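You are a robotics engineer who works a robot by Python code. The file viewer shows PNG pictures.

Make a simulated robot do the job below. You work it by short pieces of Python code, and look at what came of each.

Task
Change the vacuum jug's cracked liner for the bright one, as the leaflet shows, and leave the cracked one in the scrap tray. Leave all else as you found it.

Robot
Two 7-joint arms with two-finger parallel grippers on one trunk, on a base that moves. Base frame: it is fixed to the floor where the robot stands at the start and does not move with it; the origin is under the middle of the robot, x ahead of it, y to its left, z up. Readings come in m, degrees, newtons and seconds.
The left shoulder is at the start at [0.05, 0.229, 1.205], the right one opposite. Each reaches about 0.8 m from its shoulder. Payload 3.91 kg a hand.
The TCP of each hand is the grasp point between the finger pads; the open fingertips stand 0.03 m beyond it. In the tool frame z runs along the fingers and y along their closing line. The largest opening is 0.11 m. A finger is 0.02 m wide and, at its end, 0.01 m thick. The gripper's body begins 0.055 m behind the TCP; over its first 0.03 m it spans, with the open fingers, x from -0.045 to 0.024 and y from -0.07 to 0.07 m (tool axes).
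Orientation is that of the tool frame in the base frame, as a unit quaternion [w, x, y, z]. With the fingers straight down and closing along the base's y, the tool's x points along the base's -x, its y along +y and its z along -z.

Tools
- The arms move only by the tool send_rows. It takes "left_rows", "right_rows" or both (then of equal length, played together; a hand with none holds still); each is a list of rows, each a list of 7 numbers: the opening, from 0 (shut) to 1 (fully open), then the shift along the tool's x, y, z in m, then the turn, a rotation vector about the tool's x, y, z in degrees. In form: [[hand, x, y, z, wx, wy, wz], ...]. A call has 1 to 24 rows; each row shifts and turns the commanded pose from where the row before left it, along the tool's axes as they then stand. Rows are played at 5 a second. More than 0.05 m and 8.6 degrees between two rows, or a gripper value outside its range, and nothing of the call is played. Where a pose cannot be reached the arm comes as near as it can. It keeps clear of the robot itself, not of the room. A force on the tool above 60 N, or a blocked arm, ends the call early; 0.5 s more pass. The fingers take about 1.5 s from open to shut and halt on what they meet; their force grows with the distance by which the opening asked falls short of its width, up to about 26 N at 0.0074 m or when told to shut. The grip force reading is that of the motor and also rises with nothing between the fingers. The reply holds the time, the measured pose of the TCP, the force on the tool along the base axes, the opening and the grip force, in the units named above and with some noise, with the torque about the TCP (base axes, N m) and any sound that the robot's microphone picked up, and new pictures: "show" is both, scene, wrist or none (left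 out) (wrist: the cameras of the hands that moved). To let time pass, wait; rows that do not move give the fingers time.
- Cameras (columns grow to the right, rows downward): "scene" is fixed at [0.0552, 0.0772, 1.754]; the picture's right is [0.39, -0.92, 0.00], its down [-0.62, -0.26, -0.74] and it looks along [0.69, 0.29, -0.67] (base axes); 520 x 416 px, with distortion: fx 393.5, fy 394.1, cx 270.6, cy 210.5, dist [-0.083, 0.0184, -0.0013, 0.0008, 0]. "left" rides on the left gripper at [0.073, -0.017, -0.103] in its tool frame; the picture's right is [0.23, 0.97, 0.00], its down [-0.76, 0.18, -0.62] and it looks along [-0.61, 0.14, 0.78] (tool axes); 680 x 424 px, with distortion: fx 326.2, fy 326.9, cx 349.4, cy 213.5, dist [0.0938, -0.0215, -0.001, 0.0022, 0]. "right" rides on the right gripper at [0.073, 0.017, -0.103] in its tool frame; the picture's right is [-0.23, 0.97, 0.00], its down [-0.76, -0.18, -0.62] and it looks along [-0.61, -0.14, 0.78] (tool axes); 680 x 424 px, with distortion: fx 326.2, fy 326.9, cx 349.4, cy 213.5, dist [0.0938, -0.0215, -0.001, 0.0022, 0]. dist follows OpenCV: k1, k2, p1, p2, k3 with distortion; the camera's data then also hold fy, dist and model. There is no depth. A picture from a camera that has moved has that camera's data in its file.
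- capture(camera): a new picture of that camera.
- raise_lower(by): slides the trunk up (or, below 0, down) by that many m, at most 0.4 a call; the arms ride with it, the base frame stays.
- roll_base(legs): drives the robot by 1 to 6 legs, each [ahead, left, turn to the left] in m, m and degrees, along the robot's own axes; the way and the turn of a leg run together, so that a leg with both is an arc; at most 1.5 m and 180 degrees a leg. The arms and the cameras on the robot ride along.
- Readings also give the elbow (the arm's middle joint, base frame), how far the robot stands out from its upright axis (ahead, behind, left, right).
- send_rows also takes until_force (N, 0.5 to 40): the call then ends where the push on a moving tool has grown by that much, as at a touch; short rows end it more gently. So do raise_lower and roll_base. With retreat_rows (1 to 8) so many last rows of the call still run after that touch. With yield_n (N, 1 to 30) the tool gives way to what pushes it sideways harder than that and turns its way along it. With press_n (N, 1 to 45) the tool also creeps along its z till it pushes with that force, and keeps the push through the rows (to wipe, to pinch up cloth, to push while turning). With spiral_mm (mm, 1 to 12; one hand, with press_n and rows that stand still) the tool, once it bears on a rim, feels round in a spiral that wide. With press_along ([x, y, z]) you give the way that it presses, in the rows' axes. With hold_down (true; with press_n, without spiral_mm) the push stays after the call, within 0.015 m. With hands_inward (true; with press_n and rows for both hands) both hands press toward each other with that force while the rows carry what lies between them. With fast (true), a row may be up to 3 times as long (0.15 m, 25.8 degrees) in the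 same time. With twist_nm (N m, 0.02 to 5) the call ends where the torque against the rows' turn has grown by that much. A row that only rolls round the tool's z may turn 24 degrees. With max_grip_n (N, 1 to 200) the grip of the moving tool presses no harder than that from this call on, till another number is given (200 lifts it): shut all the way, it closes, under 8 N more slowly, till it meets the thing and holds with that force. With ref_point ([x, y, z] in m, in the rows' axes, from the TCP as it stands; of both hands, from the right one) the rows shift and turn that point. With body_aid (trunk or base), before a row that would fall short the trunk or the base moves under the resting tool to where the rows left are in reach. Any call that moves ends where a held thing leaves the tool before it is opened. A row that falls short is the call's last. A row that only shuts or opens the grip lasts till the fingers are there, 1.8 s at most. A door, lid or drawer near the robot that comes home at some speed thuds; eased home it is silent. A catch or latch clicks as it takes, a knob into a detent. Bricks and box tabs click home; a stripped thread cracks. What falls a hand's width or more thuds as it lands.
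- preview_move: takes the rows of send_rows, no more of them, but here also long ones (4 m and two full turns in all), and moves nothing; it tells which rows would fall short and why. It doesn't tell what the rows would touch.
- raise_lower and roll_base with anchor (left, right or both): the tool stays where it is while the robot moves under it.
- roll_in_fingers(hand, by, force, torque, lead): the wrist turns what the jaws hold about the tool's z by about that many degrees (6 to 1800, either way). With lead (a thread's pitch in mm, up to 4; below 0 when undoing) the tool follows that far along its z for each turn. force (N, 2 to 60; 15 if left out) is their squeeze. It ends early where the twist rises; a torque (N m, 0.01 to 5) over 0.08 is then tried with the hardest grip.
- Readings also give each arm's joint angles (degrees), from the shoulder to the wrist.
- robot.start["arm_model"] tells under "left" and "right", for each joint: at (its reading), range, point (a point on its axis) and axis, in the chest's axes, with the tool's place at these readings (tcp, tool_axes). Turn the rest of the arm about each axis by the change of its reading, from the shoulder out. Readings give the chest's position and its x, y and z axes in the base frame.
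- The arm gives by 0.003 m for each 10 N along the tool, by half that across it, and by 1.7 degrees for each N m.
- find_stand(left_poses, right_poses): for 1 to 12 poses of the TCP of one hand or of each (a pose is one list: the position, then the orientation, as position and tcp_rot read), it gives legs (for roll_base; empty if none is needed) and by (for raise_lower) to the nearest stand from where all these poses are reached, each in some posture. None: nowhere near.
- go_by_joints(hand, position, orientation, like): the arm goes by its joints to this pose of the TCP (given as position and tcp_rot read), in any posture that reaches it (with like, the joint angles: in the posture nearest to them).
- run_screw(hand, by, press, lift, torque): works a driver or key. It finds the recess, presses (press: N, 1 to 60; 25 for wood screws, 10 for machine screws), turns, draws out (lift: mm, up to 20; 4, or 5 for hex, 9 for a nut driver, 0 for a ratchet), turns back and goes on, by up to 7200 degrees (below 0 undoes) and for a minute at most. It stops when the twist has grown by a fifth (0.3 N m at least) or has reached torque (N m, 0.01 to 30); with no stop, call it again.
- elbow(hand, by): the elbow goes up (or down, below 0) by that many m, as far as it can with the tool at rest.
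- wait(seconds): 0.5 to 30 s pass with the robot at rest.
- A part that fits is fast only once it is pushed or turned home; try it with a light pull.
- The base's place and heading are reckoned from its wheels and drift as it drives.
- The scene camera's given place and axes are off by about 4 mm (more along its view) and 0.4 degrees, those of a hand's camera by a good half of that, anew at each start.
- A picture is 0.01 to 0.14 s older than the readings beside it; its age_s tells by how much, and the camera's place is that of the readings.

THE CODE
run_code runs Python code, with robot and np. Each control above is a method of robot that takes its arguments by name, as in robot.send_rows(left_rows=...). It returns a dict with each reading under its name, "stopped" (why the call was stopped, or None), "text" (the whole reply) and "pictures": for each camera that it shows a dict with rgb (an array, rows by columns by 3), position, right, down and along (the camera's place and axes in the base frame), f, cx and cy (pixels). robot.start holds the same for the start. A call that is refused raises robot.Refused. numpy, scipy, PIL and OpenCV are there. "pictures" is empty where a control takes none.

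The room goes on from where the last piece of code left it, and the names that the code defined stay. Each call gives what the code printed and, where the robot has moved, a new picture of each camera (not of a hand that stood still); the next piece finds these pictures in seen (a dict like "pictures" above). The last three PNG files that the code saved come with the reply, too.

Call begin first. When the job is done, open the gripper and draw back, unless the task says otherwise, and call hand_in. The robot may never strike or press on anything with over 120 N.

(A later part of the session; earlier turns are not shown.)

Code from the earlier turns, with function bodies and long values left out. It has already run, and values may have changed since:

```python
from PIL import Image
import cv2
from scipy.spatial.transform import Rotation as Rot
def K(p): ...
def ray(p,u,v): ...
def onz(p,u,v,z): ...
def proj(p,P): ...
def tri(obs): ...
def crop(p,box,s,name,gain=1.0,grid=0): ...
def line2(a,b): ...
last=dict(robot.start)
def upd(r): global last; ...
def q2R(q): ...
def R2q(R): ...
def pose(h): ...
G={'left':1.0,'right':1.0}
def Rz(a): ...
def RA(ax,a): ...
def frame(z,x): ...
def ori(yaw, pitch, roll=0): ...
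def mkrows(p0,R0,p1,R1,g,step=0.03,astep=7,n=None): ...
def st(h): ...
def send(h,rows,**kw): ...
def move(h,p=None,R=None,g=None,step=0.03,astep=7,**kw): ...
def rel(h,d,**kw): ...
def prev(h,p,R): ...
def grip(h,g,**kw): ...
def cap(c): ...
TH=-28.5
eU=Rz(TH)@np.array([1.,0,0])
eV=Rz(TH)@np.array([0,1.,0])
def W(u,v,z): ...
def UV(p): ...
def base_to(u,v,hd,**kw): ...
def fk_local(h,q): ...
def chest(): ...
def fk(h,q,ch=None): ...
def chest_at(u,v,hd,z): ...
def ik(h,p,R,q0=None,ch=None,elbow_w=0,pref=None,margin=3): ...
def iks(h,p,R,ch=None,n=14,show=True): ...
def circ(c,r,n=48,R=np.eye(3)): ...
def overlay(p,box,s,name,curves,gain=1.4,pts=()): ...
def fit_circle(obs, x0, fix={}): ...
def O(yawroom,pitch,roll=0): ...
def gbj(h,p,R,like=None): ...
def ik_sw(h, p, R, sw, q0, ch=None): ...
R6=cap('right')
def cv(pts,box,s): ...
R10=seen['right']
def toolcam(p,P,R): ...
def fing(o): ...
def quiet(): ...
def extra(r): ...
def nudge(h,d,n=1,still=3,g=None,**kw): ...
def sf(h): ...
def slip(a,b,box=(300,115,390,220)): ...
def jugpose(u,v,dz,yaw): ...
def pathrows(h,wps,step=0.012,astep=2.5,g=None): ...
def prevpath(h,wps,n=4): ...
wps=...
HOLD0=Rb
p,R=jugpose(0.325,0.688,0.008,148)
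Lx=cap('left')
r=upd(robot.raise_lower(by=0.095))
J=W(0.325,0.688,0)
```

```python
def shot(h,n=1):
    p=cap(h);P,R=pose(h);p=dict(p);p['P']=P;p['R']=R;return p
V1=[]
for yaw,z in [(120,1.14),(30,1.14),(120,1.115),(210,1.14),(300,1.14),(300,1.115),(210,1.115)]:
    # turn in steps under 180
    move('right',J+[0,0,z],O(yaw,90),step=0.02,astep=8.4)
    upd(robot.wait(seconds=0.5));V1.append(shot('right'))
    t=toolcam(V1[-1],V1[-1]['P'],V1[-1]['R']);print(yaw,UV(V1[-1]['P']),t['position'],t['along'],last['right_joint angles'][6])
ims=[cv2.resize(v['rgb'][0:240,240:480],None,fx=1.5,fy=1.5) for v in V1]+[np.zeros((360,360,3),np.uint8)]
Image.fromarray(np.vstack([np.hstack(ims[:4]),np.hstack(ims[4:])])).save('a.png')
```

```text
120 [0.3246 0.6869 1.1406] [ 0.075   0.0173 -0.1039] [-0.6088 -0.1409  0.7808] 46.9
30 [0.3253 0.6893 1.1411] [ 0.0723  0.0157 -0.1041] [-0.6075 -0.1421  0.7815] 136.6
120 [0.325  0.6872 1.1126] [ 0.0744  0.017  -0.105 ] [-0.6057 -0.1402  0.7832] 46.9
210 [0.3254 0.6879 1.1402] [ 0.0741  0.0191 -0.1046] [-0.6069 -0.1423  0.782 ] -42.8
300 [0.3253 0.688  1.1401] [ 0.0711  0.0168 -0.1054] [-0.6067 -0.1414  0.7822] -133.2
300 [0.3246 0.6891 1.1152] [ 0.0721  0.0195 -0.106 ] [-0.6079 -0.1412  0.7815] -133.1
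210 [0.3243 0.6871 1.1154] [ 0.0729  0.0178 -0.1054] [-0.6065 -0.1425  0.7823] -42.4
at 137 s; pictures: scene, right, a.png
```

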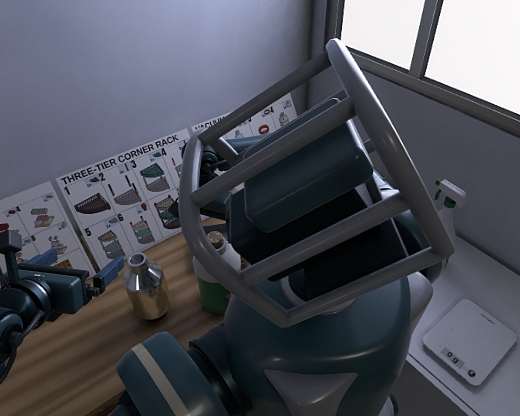

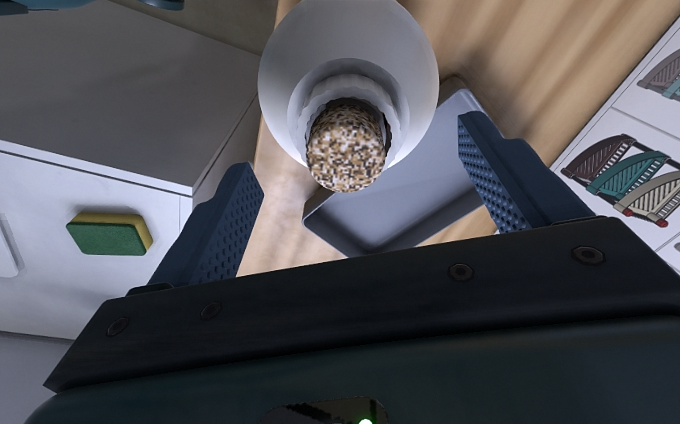

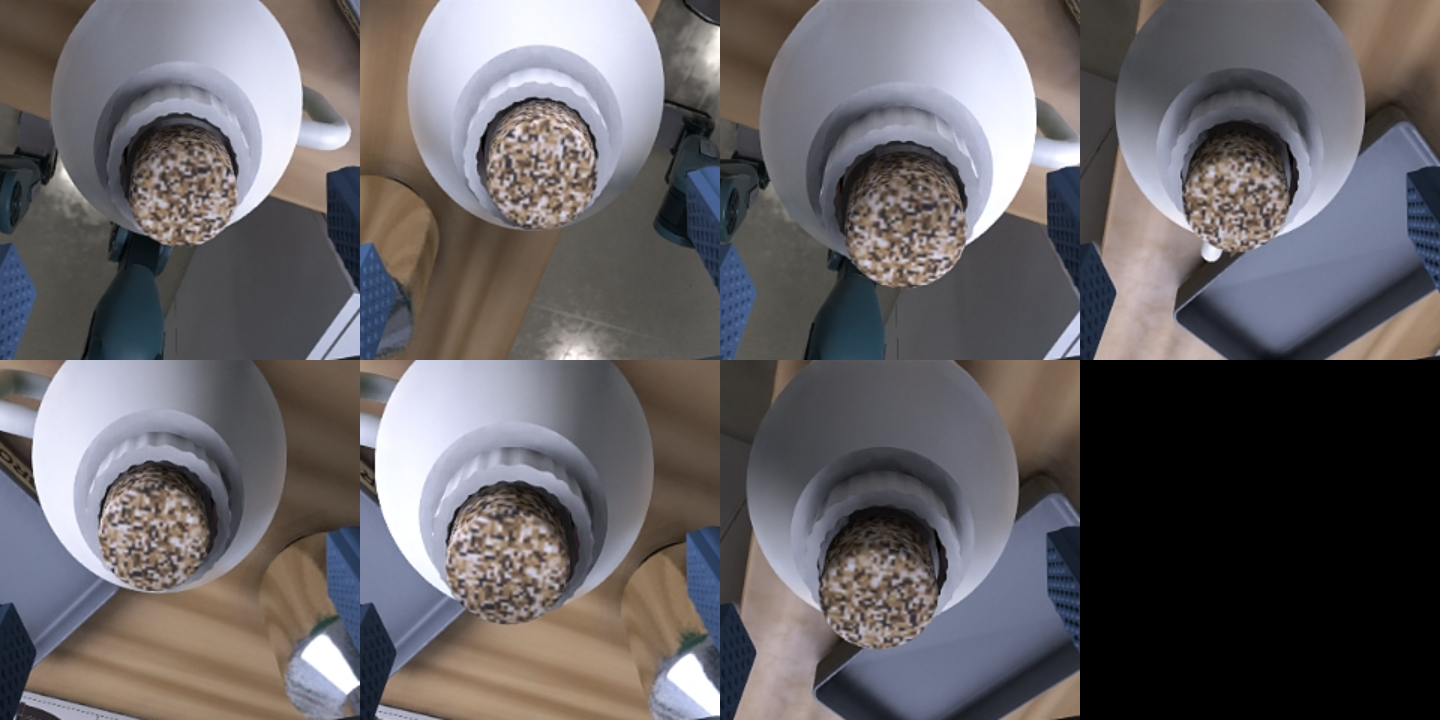

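```python
Ps=[];Cs=[]
for i in range(6):
    r=robot.capture(camera='right');print([k for k in r.keys()][:6] if i==0 else '',r.get('right_position'),r.get('right_tcp_rot'),r['pictures']['right']['position'],r['pictures']['right']['along'])
for i in range(4):
    r=robot.wait(seconds=0.5);upd(r);print(r['right_position'],r['right_tcp_rot'],r['right_joint angles'],r['chest position'])
```

```text
['stopped', 'text', 'taken', 'pictures'] None None [0.5392 0.4652 1.2205] [ 0.6123 -0.1288 -0.7801]
 None None [0.5392 0.4652 1.2205] [ 0.6123 -0.1288 -0.7801]
 None None [0.5392 0.4652 1.2205] [ 0.6123 -0.1288 -0.7801]
 None None [0.5392 0.4652 1.2205] [ 0.6123 -0.1288 -0.7801]
 None None [0.5392 0.4652 1.2205] [ 0.6123 -0.1288 -0.7801]
 None None [0.5392 0.4652 1.2205] [ 0.6123 -0.1288 -0.7801]
[0.6129, 0.4491, 1.1154] [0.002, -0.011, 1.0, 0.001] [89.2, 27.0, -81.0, 104.3, -88.7, 98.6, -42.5] [0.3529, 0.1116, 1.2616]
[0.6129, 0.4491, 1.1154] [0.002, -0.011, 1.0, 0.001] [89.2, 27.0, -81.0, 104.3, -88.7, 98.6, -42.5] [0.3529, 0.1116, 1.2616]
[0.6129, 0.4491, 1.1154] [0.002, -0.011, 1.0, 0.001] [89.2, 27.0, -81.0, 104.3, -88.7, 98.6, -42.5] [0.3529, 0.1116, 1.2616]
[0.6129, 0.4491, 1.1154] [0.002, -0.011, 1.0, 0.001] [89.2, 27.0, -81.0, 104.3, -88.7, 98.6, -42.5] [0.3529, 0.1116, 1.2616]
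at 139 s; pictures: scene
```

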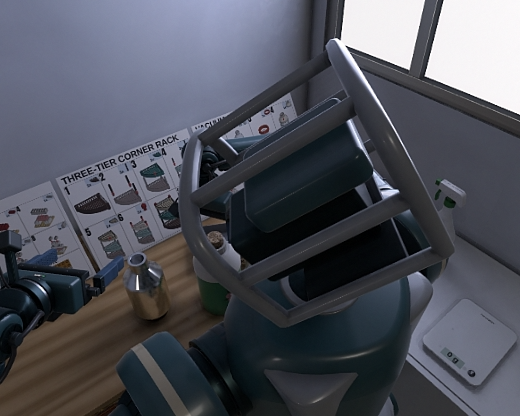

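```python
def rect(p,c,half=0.04,res=0.0002,gain=1.0):
    n=int(2*half/res);a=(np.arange(n)-(n-1)/2)*res
    uu,vv=np.meshgrid(a,-a)
    P=np.array(c)+uu.reshape(-1,1)*eU+vv.reshape(-1,1)*eV
    uv=proj(p,P).astype(np.float32).reshape(n,n,2)
    return np.clip(cv2.remap(p['rgb'],uv[...,0],uv[...,1],cv2.INTER_CUBIC).astype(float)*gain,0,255).astype(np.uint8)
def tile(ims,name,cols=4):
    ims=list(ims)
    while len(ims)%cols: ims.append(np.zeros_like(ims[0]))
    Image.fromarray(np.vstack([np.hstack(ims[i:i+cols]) for i in range(0,len(ims),cols)])).save(name)
def from_tool(p,tc):
    q=dict(p);q['position']=p['P']+p['R']@tc['position']
    for k in('right','down','along'): q[k]=p['R']@tc[k]
    return q
tcs=[toolcam(v,v['P'],v['R']) for v in V1]
TCm={k:np.mean([t[k] for t in tcs],0) for k in('position','right','down','along')};print(TCm)
def shifts(views,c):
    ims=[cv2.cvtColor(rect(v,c,0.03),cv2.COLOR_RGB2GRAY).astype(np.float32) for v in views]
    out=[]
    T=ims[2][150-55:150+55,150-55:150+55]
    for im in ims:
        m=cv2.matchTemplate(im,T,cv2.TM_CCOEFF_NORMED);_,s,_,l=cv2.minMaxLoc(m);out.append([(l[0]-95)*0.2,-(l[1]-95)*0.2,s])
    return np.array(out)
for z in (1.076,1.079):
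    c=W(0.329,0.686,z)
    print(z);print(np.hstack([shifts(V1,c),shifts([from_tool(v,TCm) for v in V1],c)]).round(2))
def mark(im,rs=(),res=0.0002):
    im=im.copy();n=im.shape[0];c=(n-1)/2
    cv2.line(im,(int(c)-5,int(c)),(int(c)+5,int(c)),(255,0,0));cv2.line(im,(int(c),int(c)-5),(int(c),int(c)+5),(255,0,0))
    for r in rs: cv2.circle(im,(int(c*16),int(c*16)),int(r/res*16),(0,255,0),1,cv2.LINE_AA,4)
    return im
tile([mark(rect(v,W(0.329,0.686,1.0775),0.035),[0.0195]) for v in V1],'a.png')
```

```text
{'position': array([ 0.0731,  0.0176, -0.1049]), 'right': array([-0.2276,  0.9738, -0.0004]), 'down': array([-0.7614, -0.1782, -0.6234]), 'along': array([-0.6071, -0.1415,  0.7819])}
1.076
[[-0.4   0.8   0.98 -0.6   0.2   0.98]
 [-2.8  -0.8   0.96 -2.6  -1.    0.96]
 [ 0.    0.    1.    0.    0.    1.  ]
 [-2.    1.4   0.97 -1.4   2.    0.96]
 [-2.8   1.4   0.99 -3.6   0.4   0.98]
 [-4.2   1.2   0.99 -3.    1.8   0.99]
 [-0.8   1.4   0.97 -2.2   2.4   0.96]]
1.079
[[-0.4   0.4   0.98 -0.4   0.    0.99]
 [-1.   -1.8   0.97 -0.6  -2.2   0.95]
 [ 0.    0.    1.    0.    0.    1.  ]
 [-2.8  -0.4   0.97 -2.2   0.    0.97]
 [-2.   -1.4   0.98 -2.6  -2.4   0.99]
 [-3.2  -1.8   0.99 -2.   -1.2   0.99]
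 [-1.8  -0.6   0.97 -3.2   0.4   0.97]]
at 139 s; pictures: a.png
```

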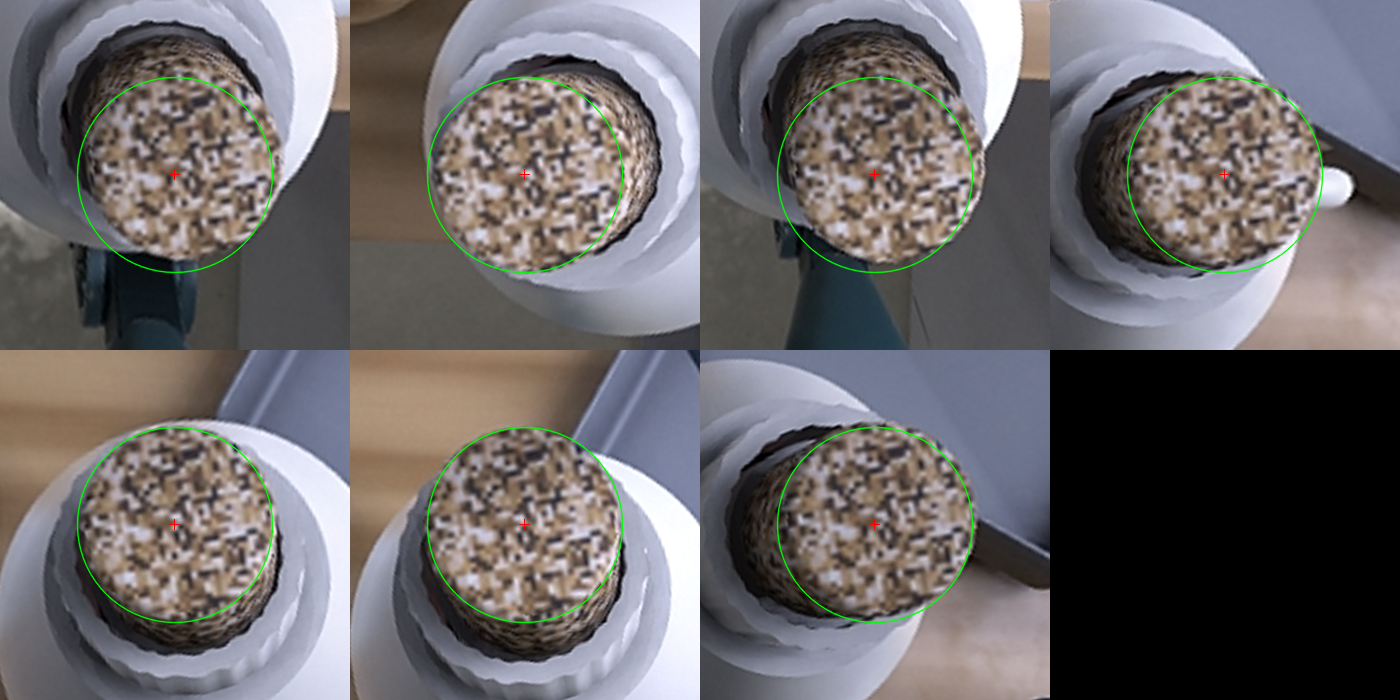

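```python
crop(R6,(200,150,270,220),9,'a.png',1.5,5);crop(R6,(450,95,520,165),9,'b.png',1.8,5)
a=np.hstack([np.array(Image.open('a.png')),np.array(Image.open('b.png'))]);Image.fromarray(a).save('a.png')
crop(R10,(270,135,340,205),9,'b.png',1.5,5);crop(R10,(370,115,440,185),9,'c.png',1.5,5)
a=np.hstack([np.array(Image.open('b.png')),np.array(Image.open('c.png'))]);Image.fromarray(a).save('b.png')
import os;os.remove('c.png')
T=dict(R6);T.update(TCm)
print(proj(T,[[0.01,-0.055,0.03],[-0.01,-0.055,0.03],[0.01,0.055,0.03],[-0.01,0.055,0.03],[0.01,-0.01875,0.03],[0.01,0.01875,0.03]]))
```

```text
[[228.6266 163.7947]
 [246.9699 197.8475]
 [471.7478 110.3644]
 [471.2778 152.8031]
 [303.0383 148.2518]
 [384.7884 130.3355]]
at 139 s; pictures: a.png, b.png
```

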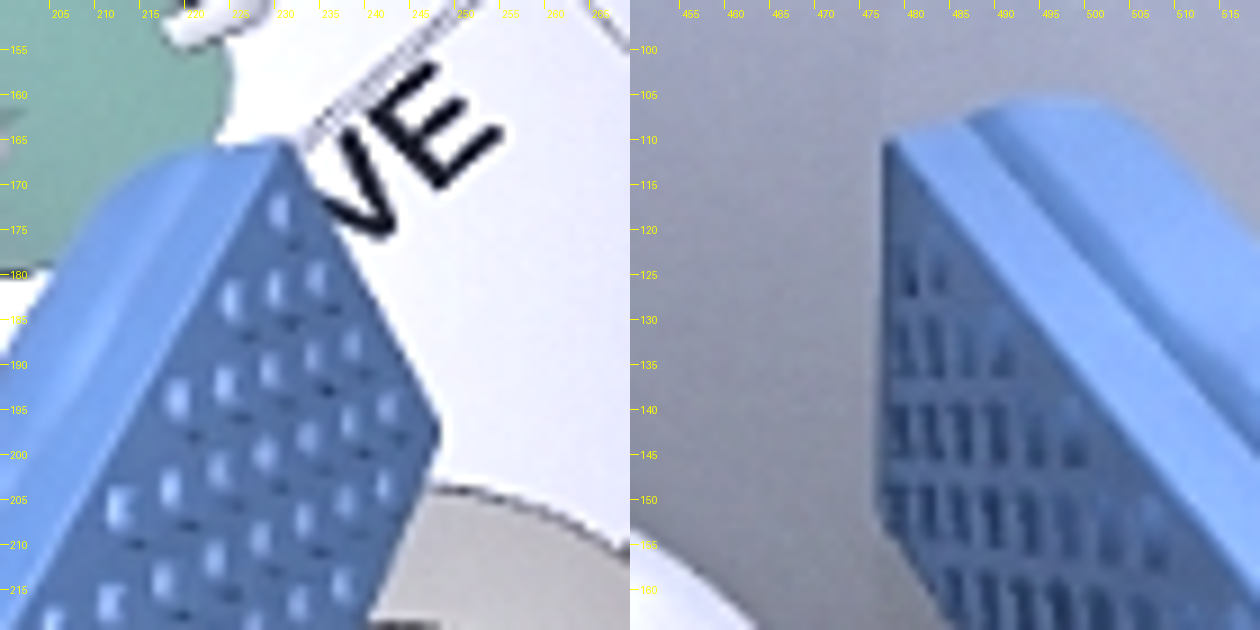

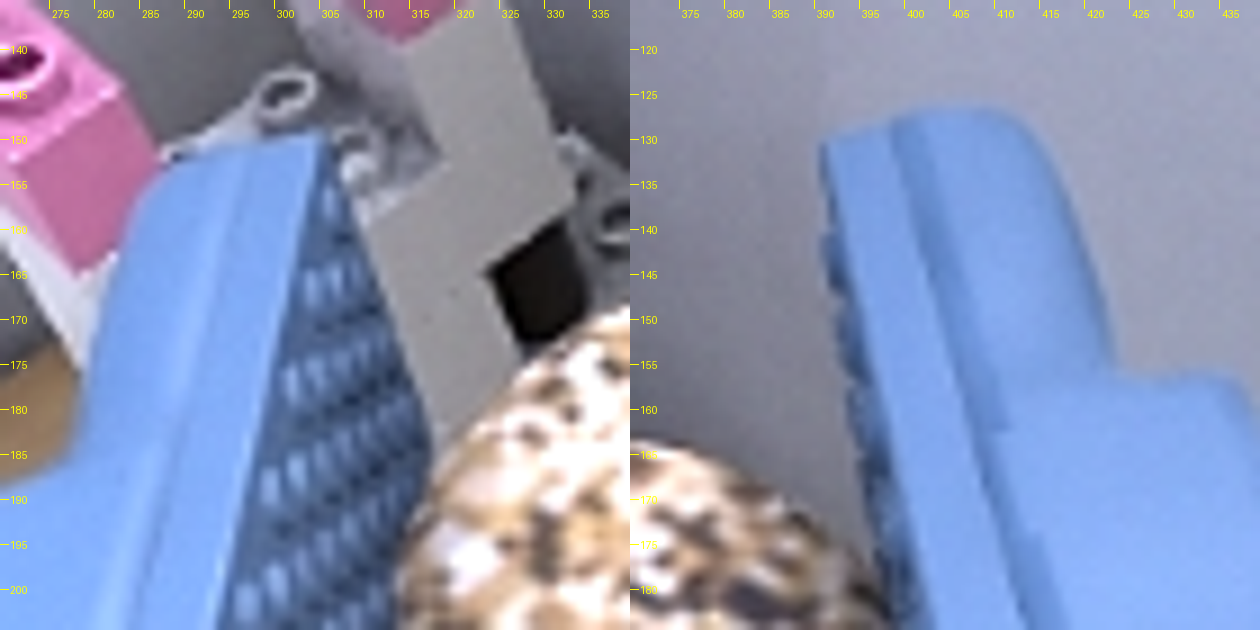

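```python
TCR={k:v.copy() for k,v in TCm.items()};TCR['position']=TCm['position']+np.array([0,-0.0015,0])
CMD={}
def sync(h): CMD[h]=pose(h)
def applyrows(h,rows):
    p,R=CMD[h]
    for r in rows:
        p=p+R@np.array(r[1:4]);R=R@Rot.from_rotvec(np.radians(r[4:7])).as_matrix()
    CMD[h]=(p,R)
def send(h,rows,**kw):
    r=None
    for i in range(0,len(rows),24):
        r=upd(robot.send_rows(**{h+'_rows':rows[i:i+24]},**kw));G[h]=rows[min(i+23,len(rows)-1)][0]
        extra(r)
        if r['stopped'] or 'out of reach' in r['text'] or any(k in kw for k in('press_n','yield_n')):
            sync(h)
            if r['stopped'] or 'out of reach' in r['text']: break
        else: applyrows(h,rows[i:i+24])
    return r
def move(h,p=None,R=None,g=None,step=0.03,astep=7,**kw):
    p0,R0=CMD[h]
    p=p0 if p is None else np.array(p,float);R=R0 if R is None else R
    r=send(h,mkrows(p0,R0,p,R,G[h] if g is None else g,step,astep),**kw)
    p1,R1=pose(h);e=np.linalg.norm(p1-p);a=np.degrees(Rot.from_matrix(R1.T@R).magnitude())
    if e>0.003 or a>1.2: print('  off by',(p1-p).round(4),round(a,1))
    return r
def rel(h,d,**kw):
    p,R=CMD[h];return move(h,p+np.array(d,float),R,**kw)
def nudge(h,d,n=1,still=3,g=None,**kw):
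    p,R=CMD[h];g=G[h] if g is None else g
    rows=[[g]+list(map(float,R.T@np.array(d)/n))+[0,0,0]]*n+[[g,0,0,0,0,0,0]]*still
    return send(h,rows,**kw)
def spin(h,a,step=12,dz=0,**kw):
    n=int(np.ceil(abs(a)/step));return send(h,[[G[h],0,0,dz/n,0,0,a/n]]*n,**kw)
def gr(h,g,**kw): return send(h,[[g,0,0,0,0,0,0]],**kw)
def shot(h):
    p=dict(cap(h));P,R=pose(h)
    if h=='right':
        P2=p['position']-R@TCm['position'];P=(P+P2)/2
        p['P']=P;p['R']=R;return from_tool(p,TCR)
    p['P']=P;p['R']=R;return p
CMD['right']=(J+[0,0,1.115],O(210,90));sync('left')
J=W(0.3295,0.6872,0)
move('right',J+[0,0,1.115],O(228,90),g=0.68)
move('right',J+[0,0,1.0715],step=0.006,until_force=4);sf('right')
gr('right',0.56);gr('right',0.0);sf('right')
Q=shot('right');crop(Q,(220,40,500,280),3,'a.png',1.3,20)
```

```text
right [0.3305 0.6873 1.073 ] F [0.6 0.2 0.4] T [-0.02  0.05 -0.02] 0.0746 0.1
right [0.3303 0.6873 1.073 ] F [0.9 1.1 0. ] T [-0.04  0.   -0.05] 0.0554 26.1
at 143 s; pictures: scene, right, a.png
```

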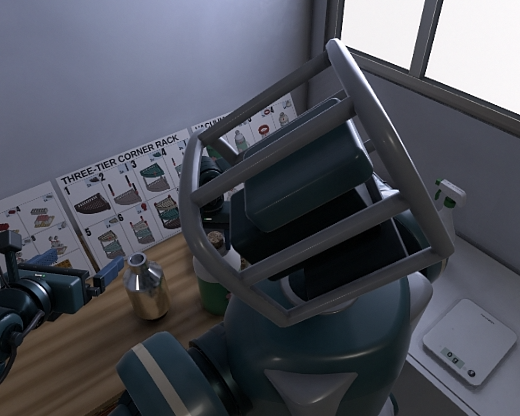

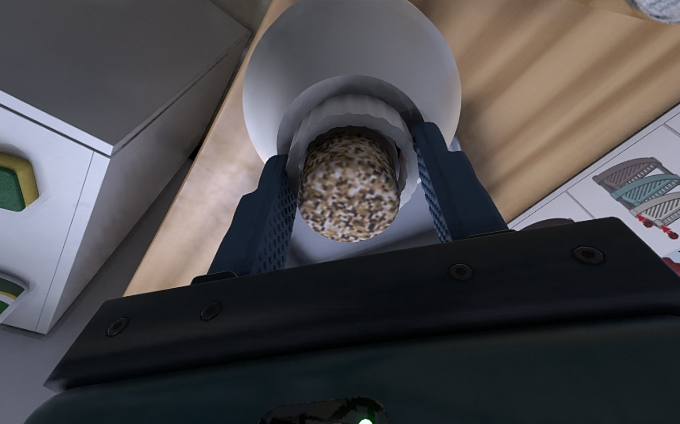

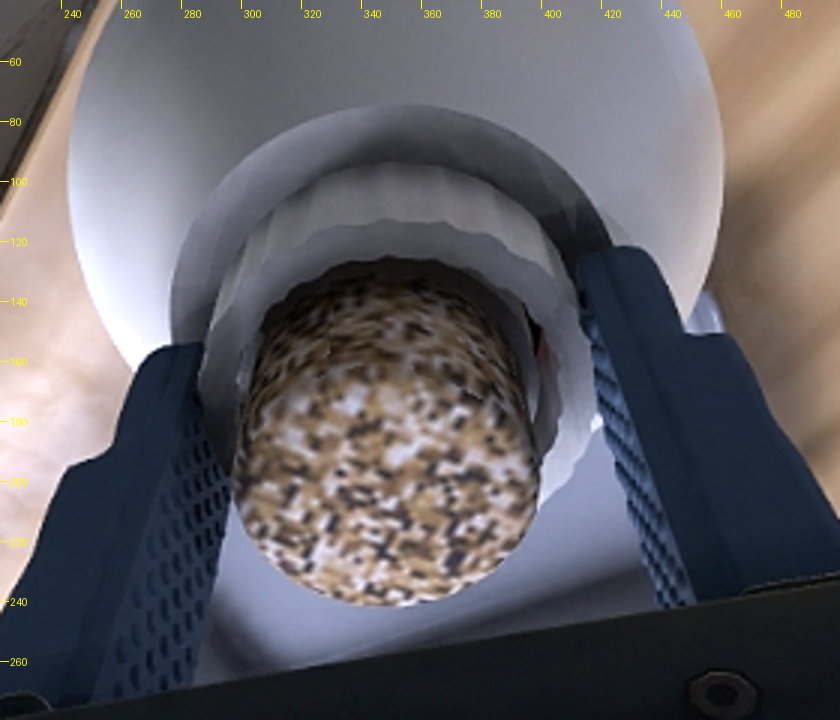

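```python
nudge('right',[0,0,0.005],n=4);sf('right')
if last['right_ft_force'][2]<-4:
    spin('right',136,step=6);sf('right')
    nudge('right',[0,0,-0.005],n=4);sf('right')
st('right')
Lx=cap('left');crop(Lx,(200,40,580,300),3,'a.png',1.5,20)
```

```text
right [0.3312 0.6868 1.0755] F [ 0.  -0.4 -5.7] T [0.   0.01 0.01] 0.0554 25.7
right [0.3302 0.6878 1.0755] F [ 0.5 -0.7 -6. ] T [-0.02 -0.02 -0.02] 0.0554 26.1
right [0.3294 0.6862 1.0724] F [0.8 1.7 2.7] T [ 0.   -0.07  0.04] 0.0554 25.6
right p [0.6169 0.4459 1.0724] z [ 0.006  0.001 -1.   ] x [0.453 0.892 0.004] F [1.5, 1.1, 2.7] T [-0.03, -0.06, 0.04] open 0.0554 gf 25.6 q [81.9, 27.9, -81.0, 105.5, -95.8, 97.1, 74.8]
at 151 s; pictures: scene, right, a.png
```

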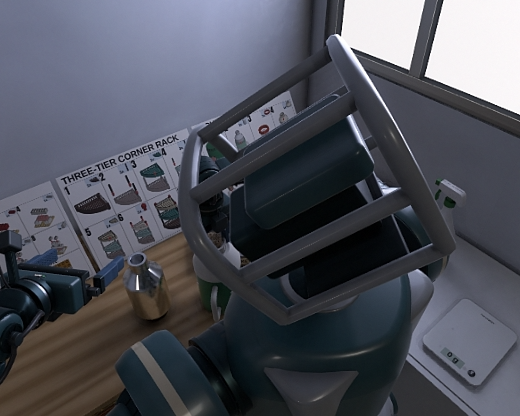

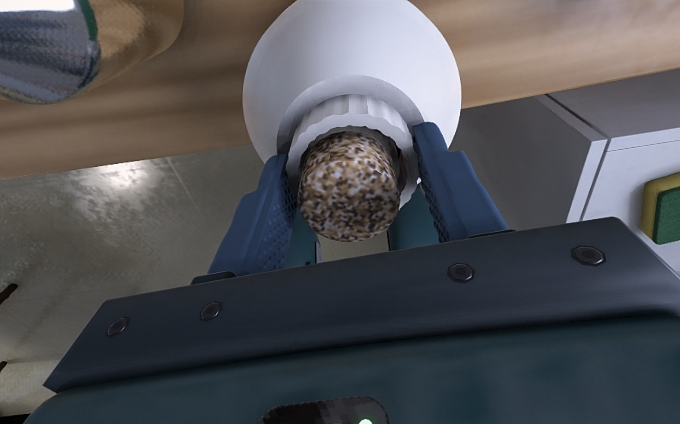

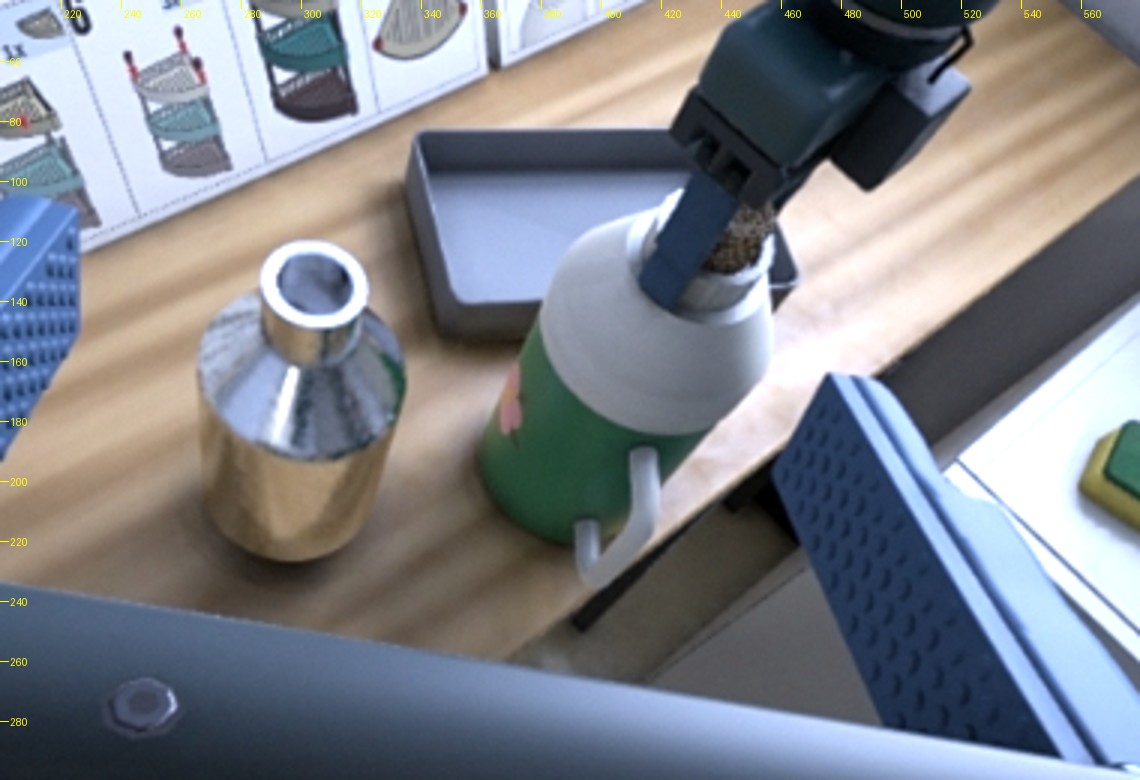

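```python
Lh0=Lx
nudge('right',[0,0,0.001],still=1);gr('right',0.55);gr('right',0.72)
move('right',J+[0,0,1.14],step=0.015)
def dirv(a): return np.array([np.cos(np.radians(a+TH)),np.sin(np.radians(a+TH)),0])
HD=-133
Hb=J+0.10*dirv(HD)+[0,0,0.916]
Rh=O(HD+180,15)
st('left');sync('left')
wl=[(W(0.06,0.56,1.12),O(42,20)),(Hb-0.12*Rh[:,2]+[0,0,0.04],Rh),(Hb,Rh)]
prevpath('left',wl[:1]);prevpath('left',wl[:2]);prevpath('left',wl)
```

```text
left p [0.3221 0.518  1.2723] z [ 0.878  0.217 -0.425] x [0.413 0.102 0.905] F [0.2, 1.3, -0.6] T [-0.02, 0.01, 0.01] open 0.1099 gf 0.0 q [-9.0, 71.8, 41.5, 144.0, -77.7, 58.4, 3.1]
left hand would fall short: row 1, 2, 3, 4 (row 1: joint 4 at its end (1 is at the shoulder); short by 0.04 m and 1.0 degrees; the last pose is in reach with the trunk moved by -0.25 m; with body_aid the robot looks for a place from which the rows are in reach)
left hand would fall short: row 1, 2, 3, 4, 5, 6, 7, 8 (row 1: joint 4 at its end (1 is at the shoulder); short by 0.04 m and 1.0 degrees; another posture of the arm reaches the last pose; with body_aid the robot looks for a place from which the rows are in reach)
left hand would fall short: row 1, 2, 3, 4, 5, 6, 7, 8 (row 1: joint 4 at its end (1 is at the shoulder); short by 0.04 m and 1.0 degrees; another posture of the arm reaches the last pose; with body_aid the robot looks for a place from which the rows are in reach)
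at 155 s; pictures: scene, right
```

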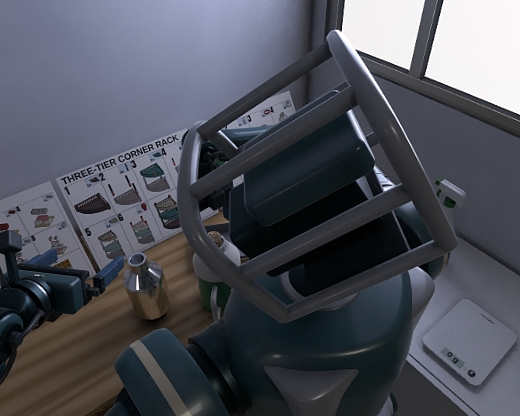

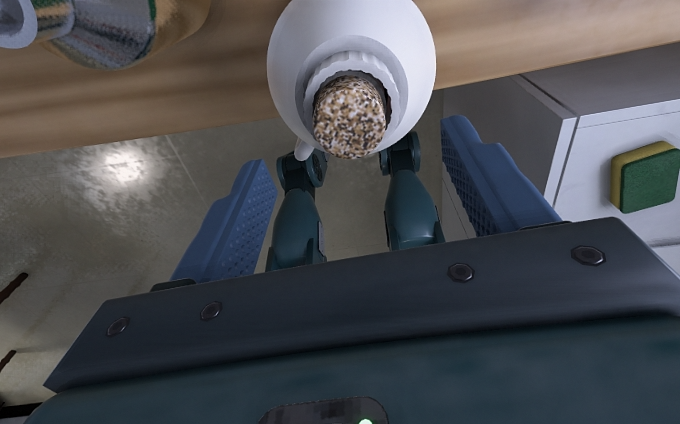

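```python
wl=[(W(-0.07,0.64,1.24),O(40,20)),(W(-0.05,0.62,1.04),O(40,12)),(W(0.08,0.54,0.98),O(42,12)),(Hb-0.11*Rh[:,2]+[0,0,0.03],Rh),(Hb,Rh)]
prevpath('left',wl,n=4)
```

```text
every row is in reach
at 155 s; pictures: scene
```

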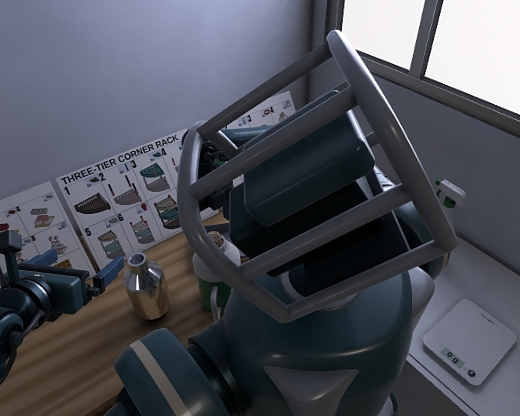

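```python
for p,R in wl[:3]:
    move('left',p,R,g=0.6,step=0.025);st('left');print(UV(last['left_elbow']))
Lh1=cap('left')
move('left',*wl[3],step=0.02);st('left');print(UV(last['left_elbow']),last['chest position']);sf('right')
Lh2=cap('left')
crop(Lh1,(240,0,560,260),3,'a.png',1.8,20);crop(Lh2,(200,0,520,260),3,'b.png',1.8,20)
```

```text
left p [0.2455 0.5948 1.2415] z [ 0.921  0.189 -0.341] x [0.335 0.065 0.94 ] F [0.1, 0.5, 0.0] T [-0.02, -0.01, 0.01] open 0.0667 gf 0.1 q [-10.9, 55.8, 44.6, 125.7, -68.4, 71.3, -28.3]
[-0.2371  0.3014  1.1064]
left p [0.2524 0.5684 1.0392] z [ 0.958  0.199 -0.207] x [0.204 0.036 0.978] F [-0.7, 0.0, -0.3] T [-0.02, -0.04, 0.02] open 0.0667 gf 0.0 q [-24.9, 25.5, 32.6, 119.3, -75.0, 67.7, -67.4]
[-0.1143  0.2163  1.0119]
left p [0.3292 0.4382 0.9816] z [ 0.951  0.229 -0.207] x [0.203 0.042 0.978] F [-0.7, 0.2, 0.0] T [0.01, 0.01, -0.03] open 0.0667 gf 0.0 q [-43.2, 5.1, 17.2, 132.7, -89.7, 58.0, -81.0]
[-0.0038  0.1227  1.0292]
left p [0.4231 0.3837 0.9745] z [ 0.917  0.309 -0.253] x [0.24  0.078 0.968] F [0.6, 0.4, 0.6] T [-0.01, 0.01, -0.02] open 0.0667 gf 0.1 q [-45.9, 4.1, -10.4, 136.4, -121.2, 35.6, -67.7]
[0.0102 0.1067 1.0433] [0.3538, 0.112, 1.2698]
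right [0.3298 0.6857 1.1399] F [ 0.3 -1.   0.3] T [ 0.02 -0.01  0.02] 0.0791 0.1
at 163 s; pictures: scene, left, a.png, b.png
```

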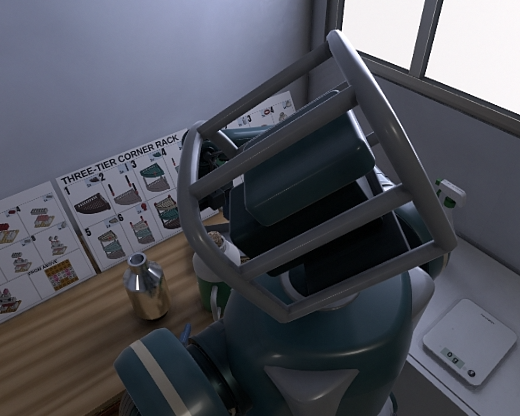

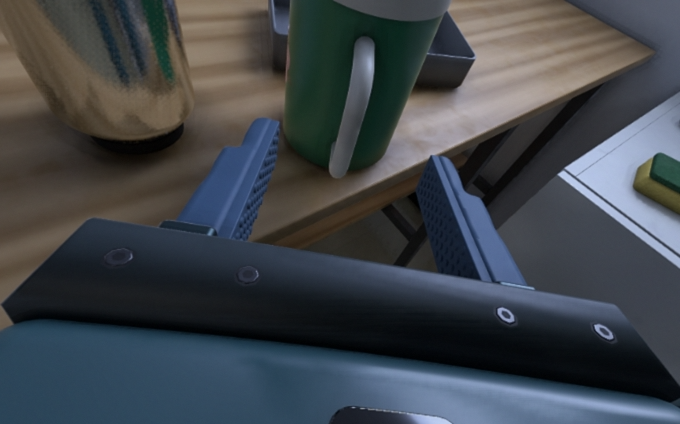

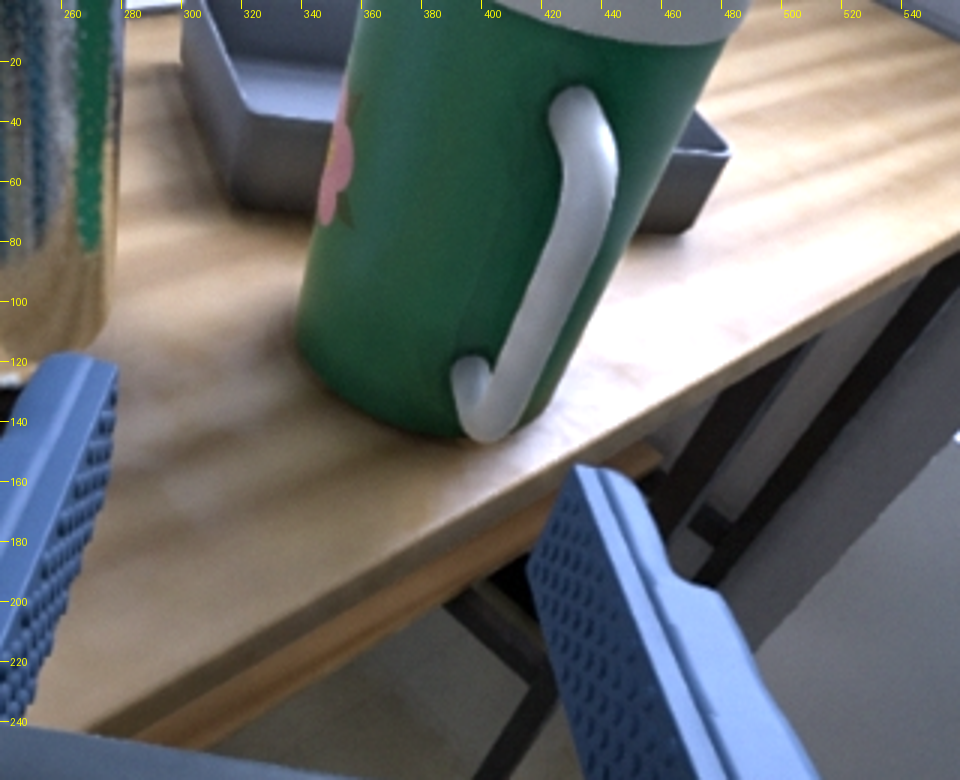

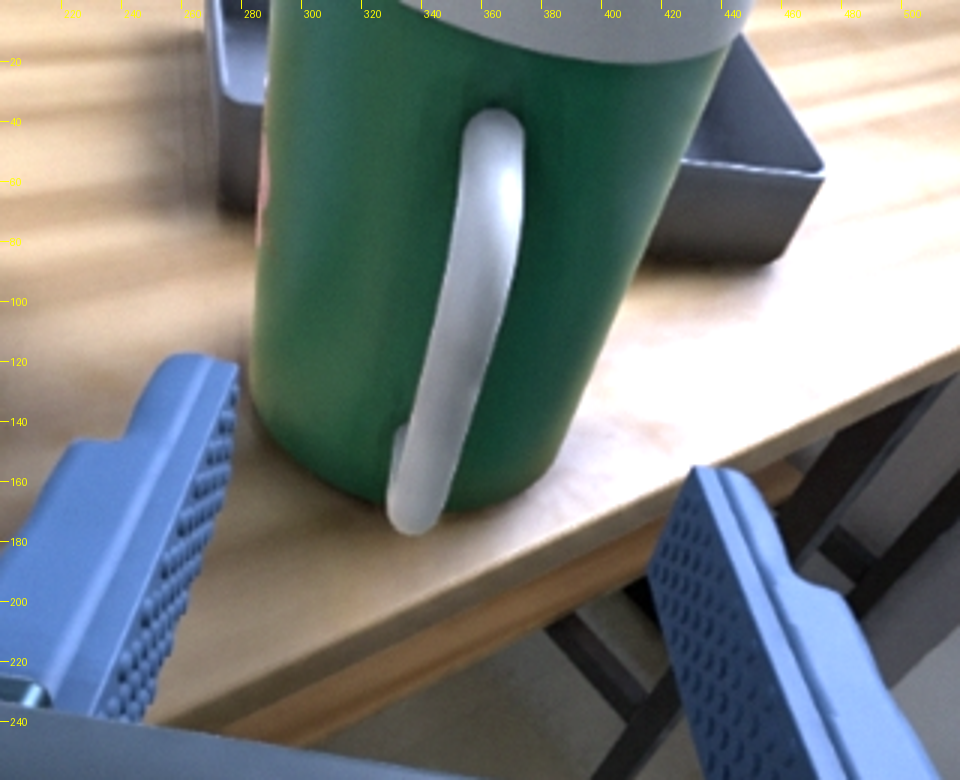

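```python
def bar_xy(obs):
    A=[];b=[]
    for p,uv in obs:
        o,d=ray(p,*uv);n=np.array([-d[1],d[0]]);n/=np.linalg.norm(n);A.append(n);b.append(n@o[:2])
    x=np.linalg.lstsq(np.array(A),np.array(b),rcond=None)[0];return np.r_[x,0],np.array(A)@x-b
ob=[(Lh1,cv([(565,260)],(240,0),3)[0]),(Lh1,cv([(530,345)],(240,0),3)[0]),(Lh2,cv([(475,290)],(200,0),3)[0]),(Lh2,cv([(440,420)],(200,0),3)[0]),(Lh0,cv([(645,512)],(200,40),3)[0])]
X,e=bar_xy(ob);d=UV(X-J);print(UV(X),e,np.degrees(np.arctan2(d[1],d[0])),np.hypot(d[0],d[1]))
X,e=tri([(Lh1,*cv([(577,108)],(240,0),3)[0]),(Lh2,*cv([(494,134)],(200,0),3)[0]),(Lh0,*cv([(643,457)],(200,40),3)[0])]);d=UV(X-J);print('root',UV(X),e,np.degrees(np.arctan2(d[1],d[0])),np.hypot(d[0],d[1]))
P,R=pose('left');TL=toolcam(Lh2,P,R);print(TL['position'])
print(proj(TL,[[0.01,-0.034,0.03],[0.01,0.034,0.03],[-0.01,0.034,0.03]]),cv([(238,363),(694,466),(648,573)],(200,0),3))
print('bar in tool',R.T@(bar_xy(ob)[0]+[0,0,0.92]-P))
```

```text
[0.27   0.6163 0.    ] [ 0.0006  0.0013 -0.0006 -0.0005 -0.001 ] -129.98655841841375 0.09254618483079083
root [0.2893 0.64   0.9643] [0.0003, 0.0002, 0.0005] -130.38062547409749 0.062003778572638696
[ 0.0732 -0.0156 -0.1026]
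[[273.5619 123.6224]
 [424.7695 156.7402]
 [409.4509 192.2602]] [(278.8333333333333, 120.5), (430.83333333333337, 154.83333333333334), (415.5, 190.5)]
bar in tool [-0.0245  0.0072  0.122 ]
at 163 s; pictures: none, as the robot has not moved
```

```python
HD=-131.6;Hb=J+0.094*dirv(HD)+[0,0,0.92];Rh=O(HD+180,15)
Ph=Hb-0.008*Rh[:,2]
move('left',Ph-0.06*Rh[:,2],Rh,g=0.4,step=0.015)
move('left',Ph,Rh,step=0.008,until_force=4);st('left');sf('left')
Lh3=cap('left')
TLc=dict(TL);TLc['position']=np.array([0.073,-0.0195,-0.103])
a=Lh3
crop(a,(200,0,520,280),3,'a.png',1.8,20)
print(proj(TLc,[[0.01,-0.022,0.03],[0.01,0.022,0.03]]))
```

```text
>> left hand out of reach, approached as far as the arm can: row 3 (row 3: the arm would meet the robot's body; short by 0.007 m and 0.0 degrees)
  off by [-0.0156 -0.0013  0.0147] 0.5
  >> left hand out of reach, approached as far as the arm can: row 1 (row 1: the arm would meet the robot's body; short by 0.008 m and 0.0 degrees)
  off by [-0.0703 -0.0211  0.0304] 0.5
left p [0.4515 0.391  0.9525] z [ 0.911  0.322 -0.258] x [0.245 0.083 0.966] F [-0.1, 0.4, 0.5] T [0.0, -0.02, 0.01] open 0.0438 gf 0.0 q [-32.3, 23.7, -28.0, 129.9, -156.9, 16.7, -21.2]
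left [0.2102 0.5591 0.9525] F [-0.3  0.3  0.5] T [ 0.01 -0.02  0.01] 0.0438 0.0
[[311.1899 131.2014]
 [407.8202 152.2748]]
at 165 s; pictures: scene, left, a.png
```

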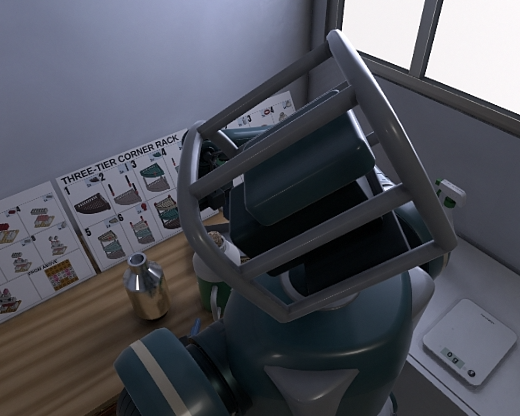

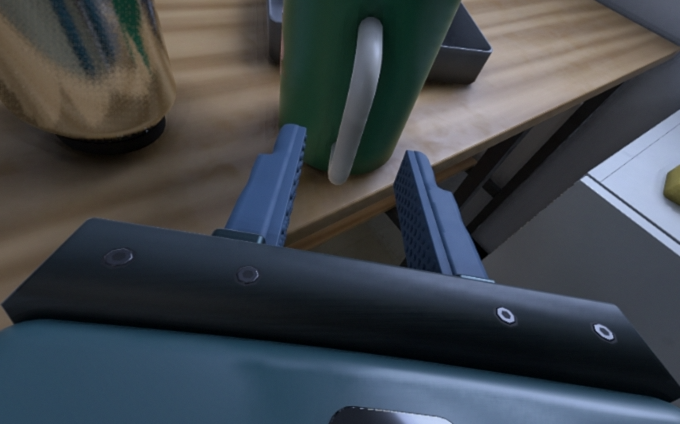

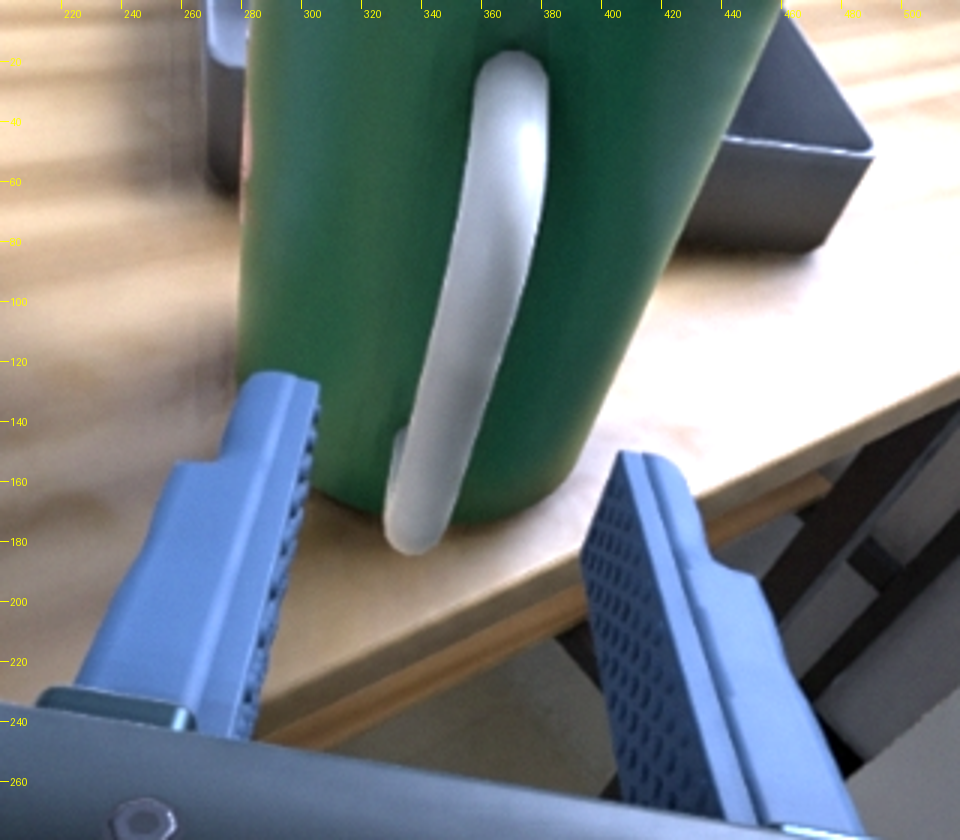

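```python
print(UV(last['left_elbow']))
for yaw in (48,40,32):
    R_=O(yaw,12);P_=Hb-0.008*R_[:,2]
    print(yaw);prevpath('left',[(P_-0.06*R_[:,2]+[0,0,0.005],R_),(P_,R_)],n=4)
    q=last['left_joint angles']
    for sw in (20,40,60,80):
        q,e,el=ik_sw('left',P_,R_,sw,q);print('  ',sw,q.round(0),round(e,1),UV(el).round(2))
```

```text
[-0.0897  0.1786  1.0197]
48
left hand would fall short: row 1, 2, 3, 4, 5, 6, 7, 8 (row 1: the arm would meet the robot's body; short by 0.005 m and 1.0 degrees; another posture of the arm reaches the last pose; with body_aid the robot looks for a place from which the rows are in reach)
   20 [  -9.   26.  -48.  115. -212.   15.   44.] 0.0 [-0.1   0.29  0.99]
   40 [   7.   35.  -67.  115. -235.   27.   79.] 0.0 [-0.14  0.36  1.01]
   60 [  28.   39.  -91.  115. -238.   41.   96.] 0.0 [-0.15  0.44  1.04]
   80 [  48.   35. -114.  115. -236.   56.  108.] 0.0 [-0.13  0.51  1.09]
40
every row is in reach
   20 [ -12.   24.  -39.  114. -142.   13.  -28.] 0.0 [-0.09  0.27  0.99]
   40 [   3.   35.  -58.  114. -217.   12.   59.] 0.0 [-0.14  0.34  1.01]
   60 [  22.   41.  -82.  114. -240.   26.   94.] 0.0 [-0.16  0.41  1.04]
   80 [  44.   40. -107.  114. -242.   41.  109.] 0.0 [-0.15  0.49  1.09]
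32
every row is in reach
   20 [ -12.   22.  -33.  112. -110.   24.  -61.] 0.0 [-0.08  0.27  0.98]
   40 [   0.   34.  -50.  112. -128.    8.  -31.] 0.0 [-0.13  0.33  1.  ]
   60 [  18.   42.  -73.  112. -239.   11.   92.] 0.0 [-0.16  0.4   1.04]
   80 [  41.   43. -100.  112. -250.   26.  114.] 0.0 [-0.17  0.47  1.09]
at 165 s; pictures: scene
```

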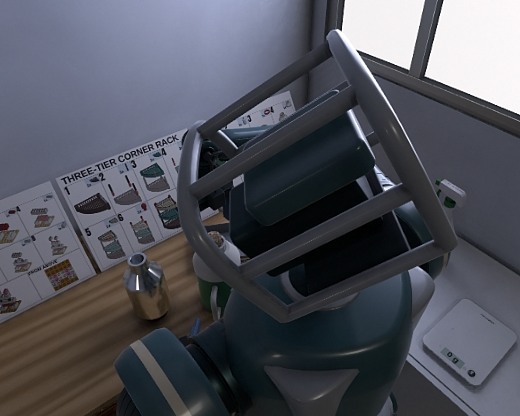

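```python
Rh=O(35,12);Ph=Hb-0.008*Rh[:,2]
move('left',Ph-0.06*Rh[:,2]+[0,0,0.005],Rh,step=0.012,astep=4)
move('left',Ph,Rh,step=0.008,until_force=4);st('left');sf('left')
Lh3=cap('left')
crop(Lh3,(200,0,520,280),3,'a.png',1.8,20)
```

```text
left p [0.5211 0.4125 0.9211] z [ 0.973  0.114 -0.203] x [0.202 0.02  0.979] F [-0.2, 0.2, 0.1] T [0.01, 0.0, 0.0] open 0.0438 gf 0.1 q [-4.3, 30.8, -46.5, 112.9, -138.2, 9.4, -25.3]
left [0.2611 0.6112 0.9211] F [-0.3  0.1  0.1] T [0.01 0.   0.  ] 0.0438 0.1
at 169 s; pictures: scene, left, a.png
```

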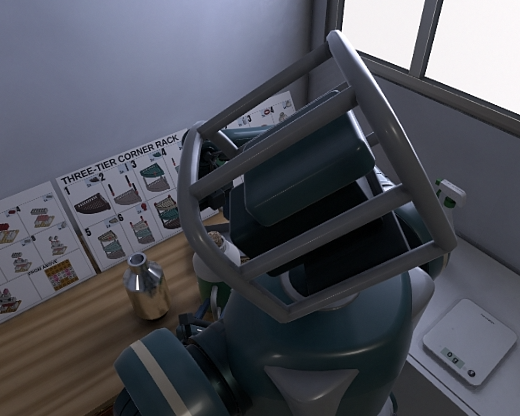

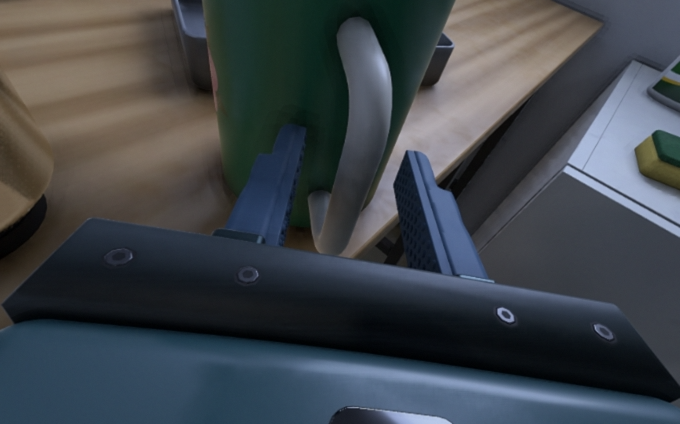

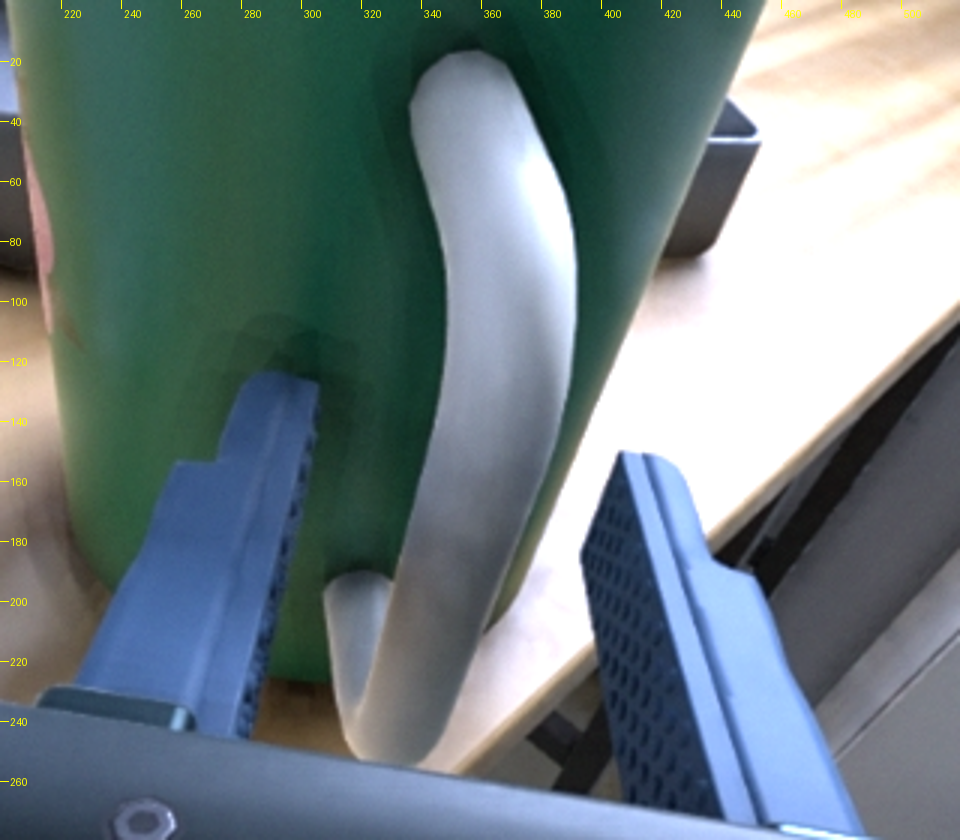

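```python
gr('left',0.2);gr('left',0.0);nudge('left',[0,0,0],still=2);sf('left')
move('right',J+[0,0,1.125],O(180,90),g=0.55,astep=8.4)
Q1=shot('right')
move('right',J+[0,0,1.105],O(180,90),step=0.01)
Q2=shot('right');sf('right')
tile([mark(rect(v,J+[0,0,1.0775],0.035,gain=1.3),[0.0195]) for v in (Q1,Q2)],'a.png',2)
```

```text
left [0.261  0.6112 0.9211] F [0.9 0.3 0.4] T [0.05 0.03 0.04] 0.0136 25.7
right [0.3301 0.6857 1.1044] F [ 1.  -0.7 -0.2] T [ 0.02 -0.01  0.01] 0.0607 0.0
at 175 s; pictures: scene, right, left, a.png
```

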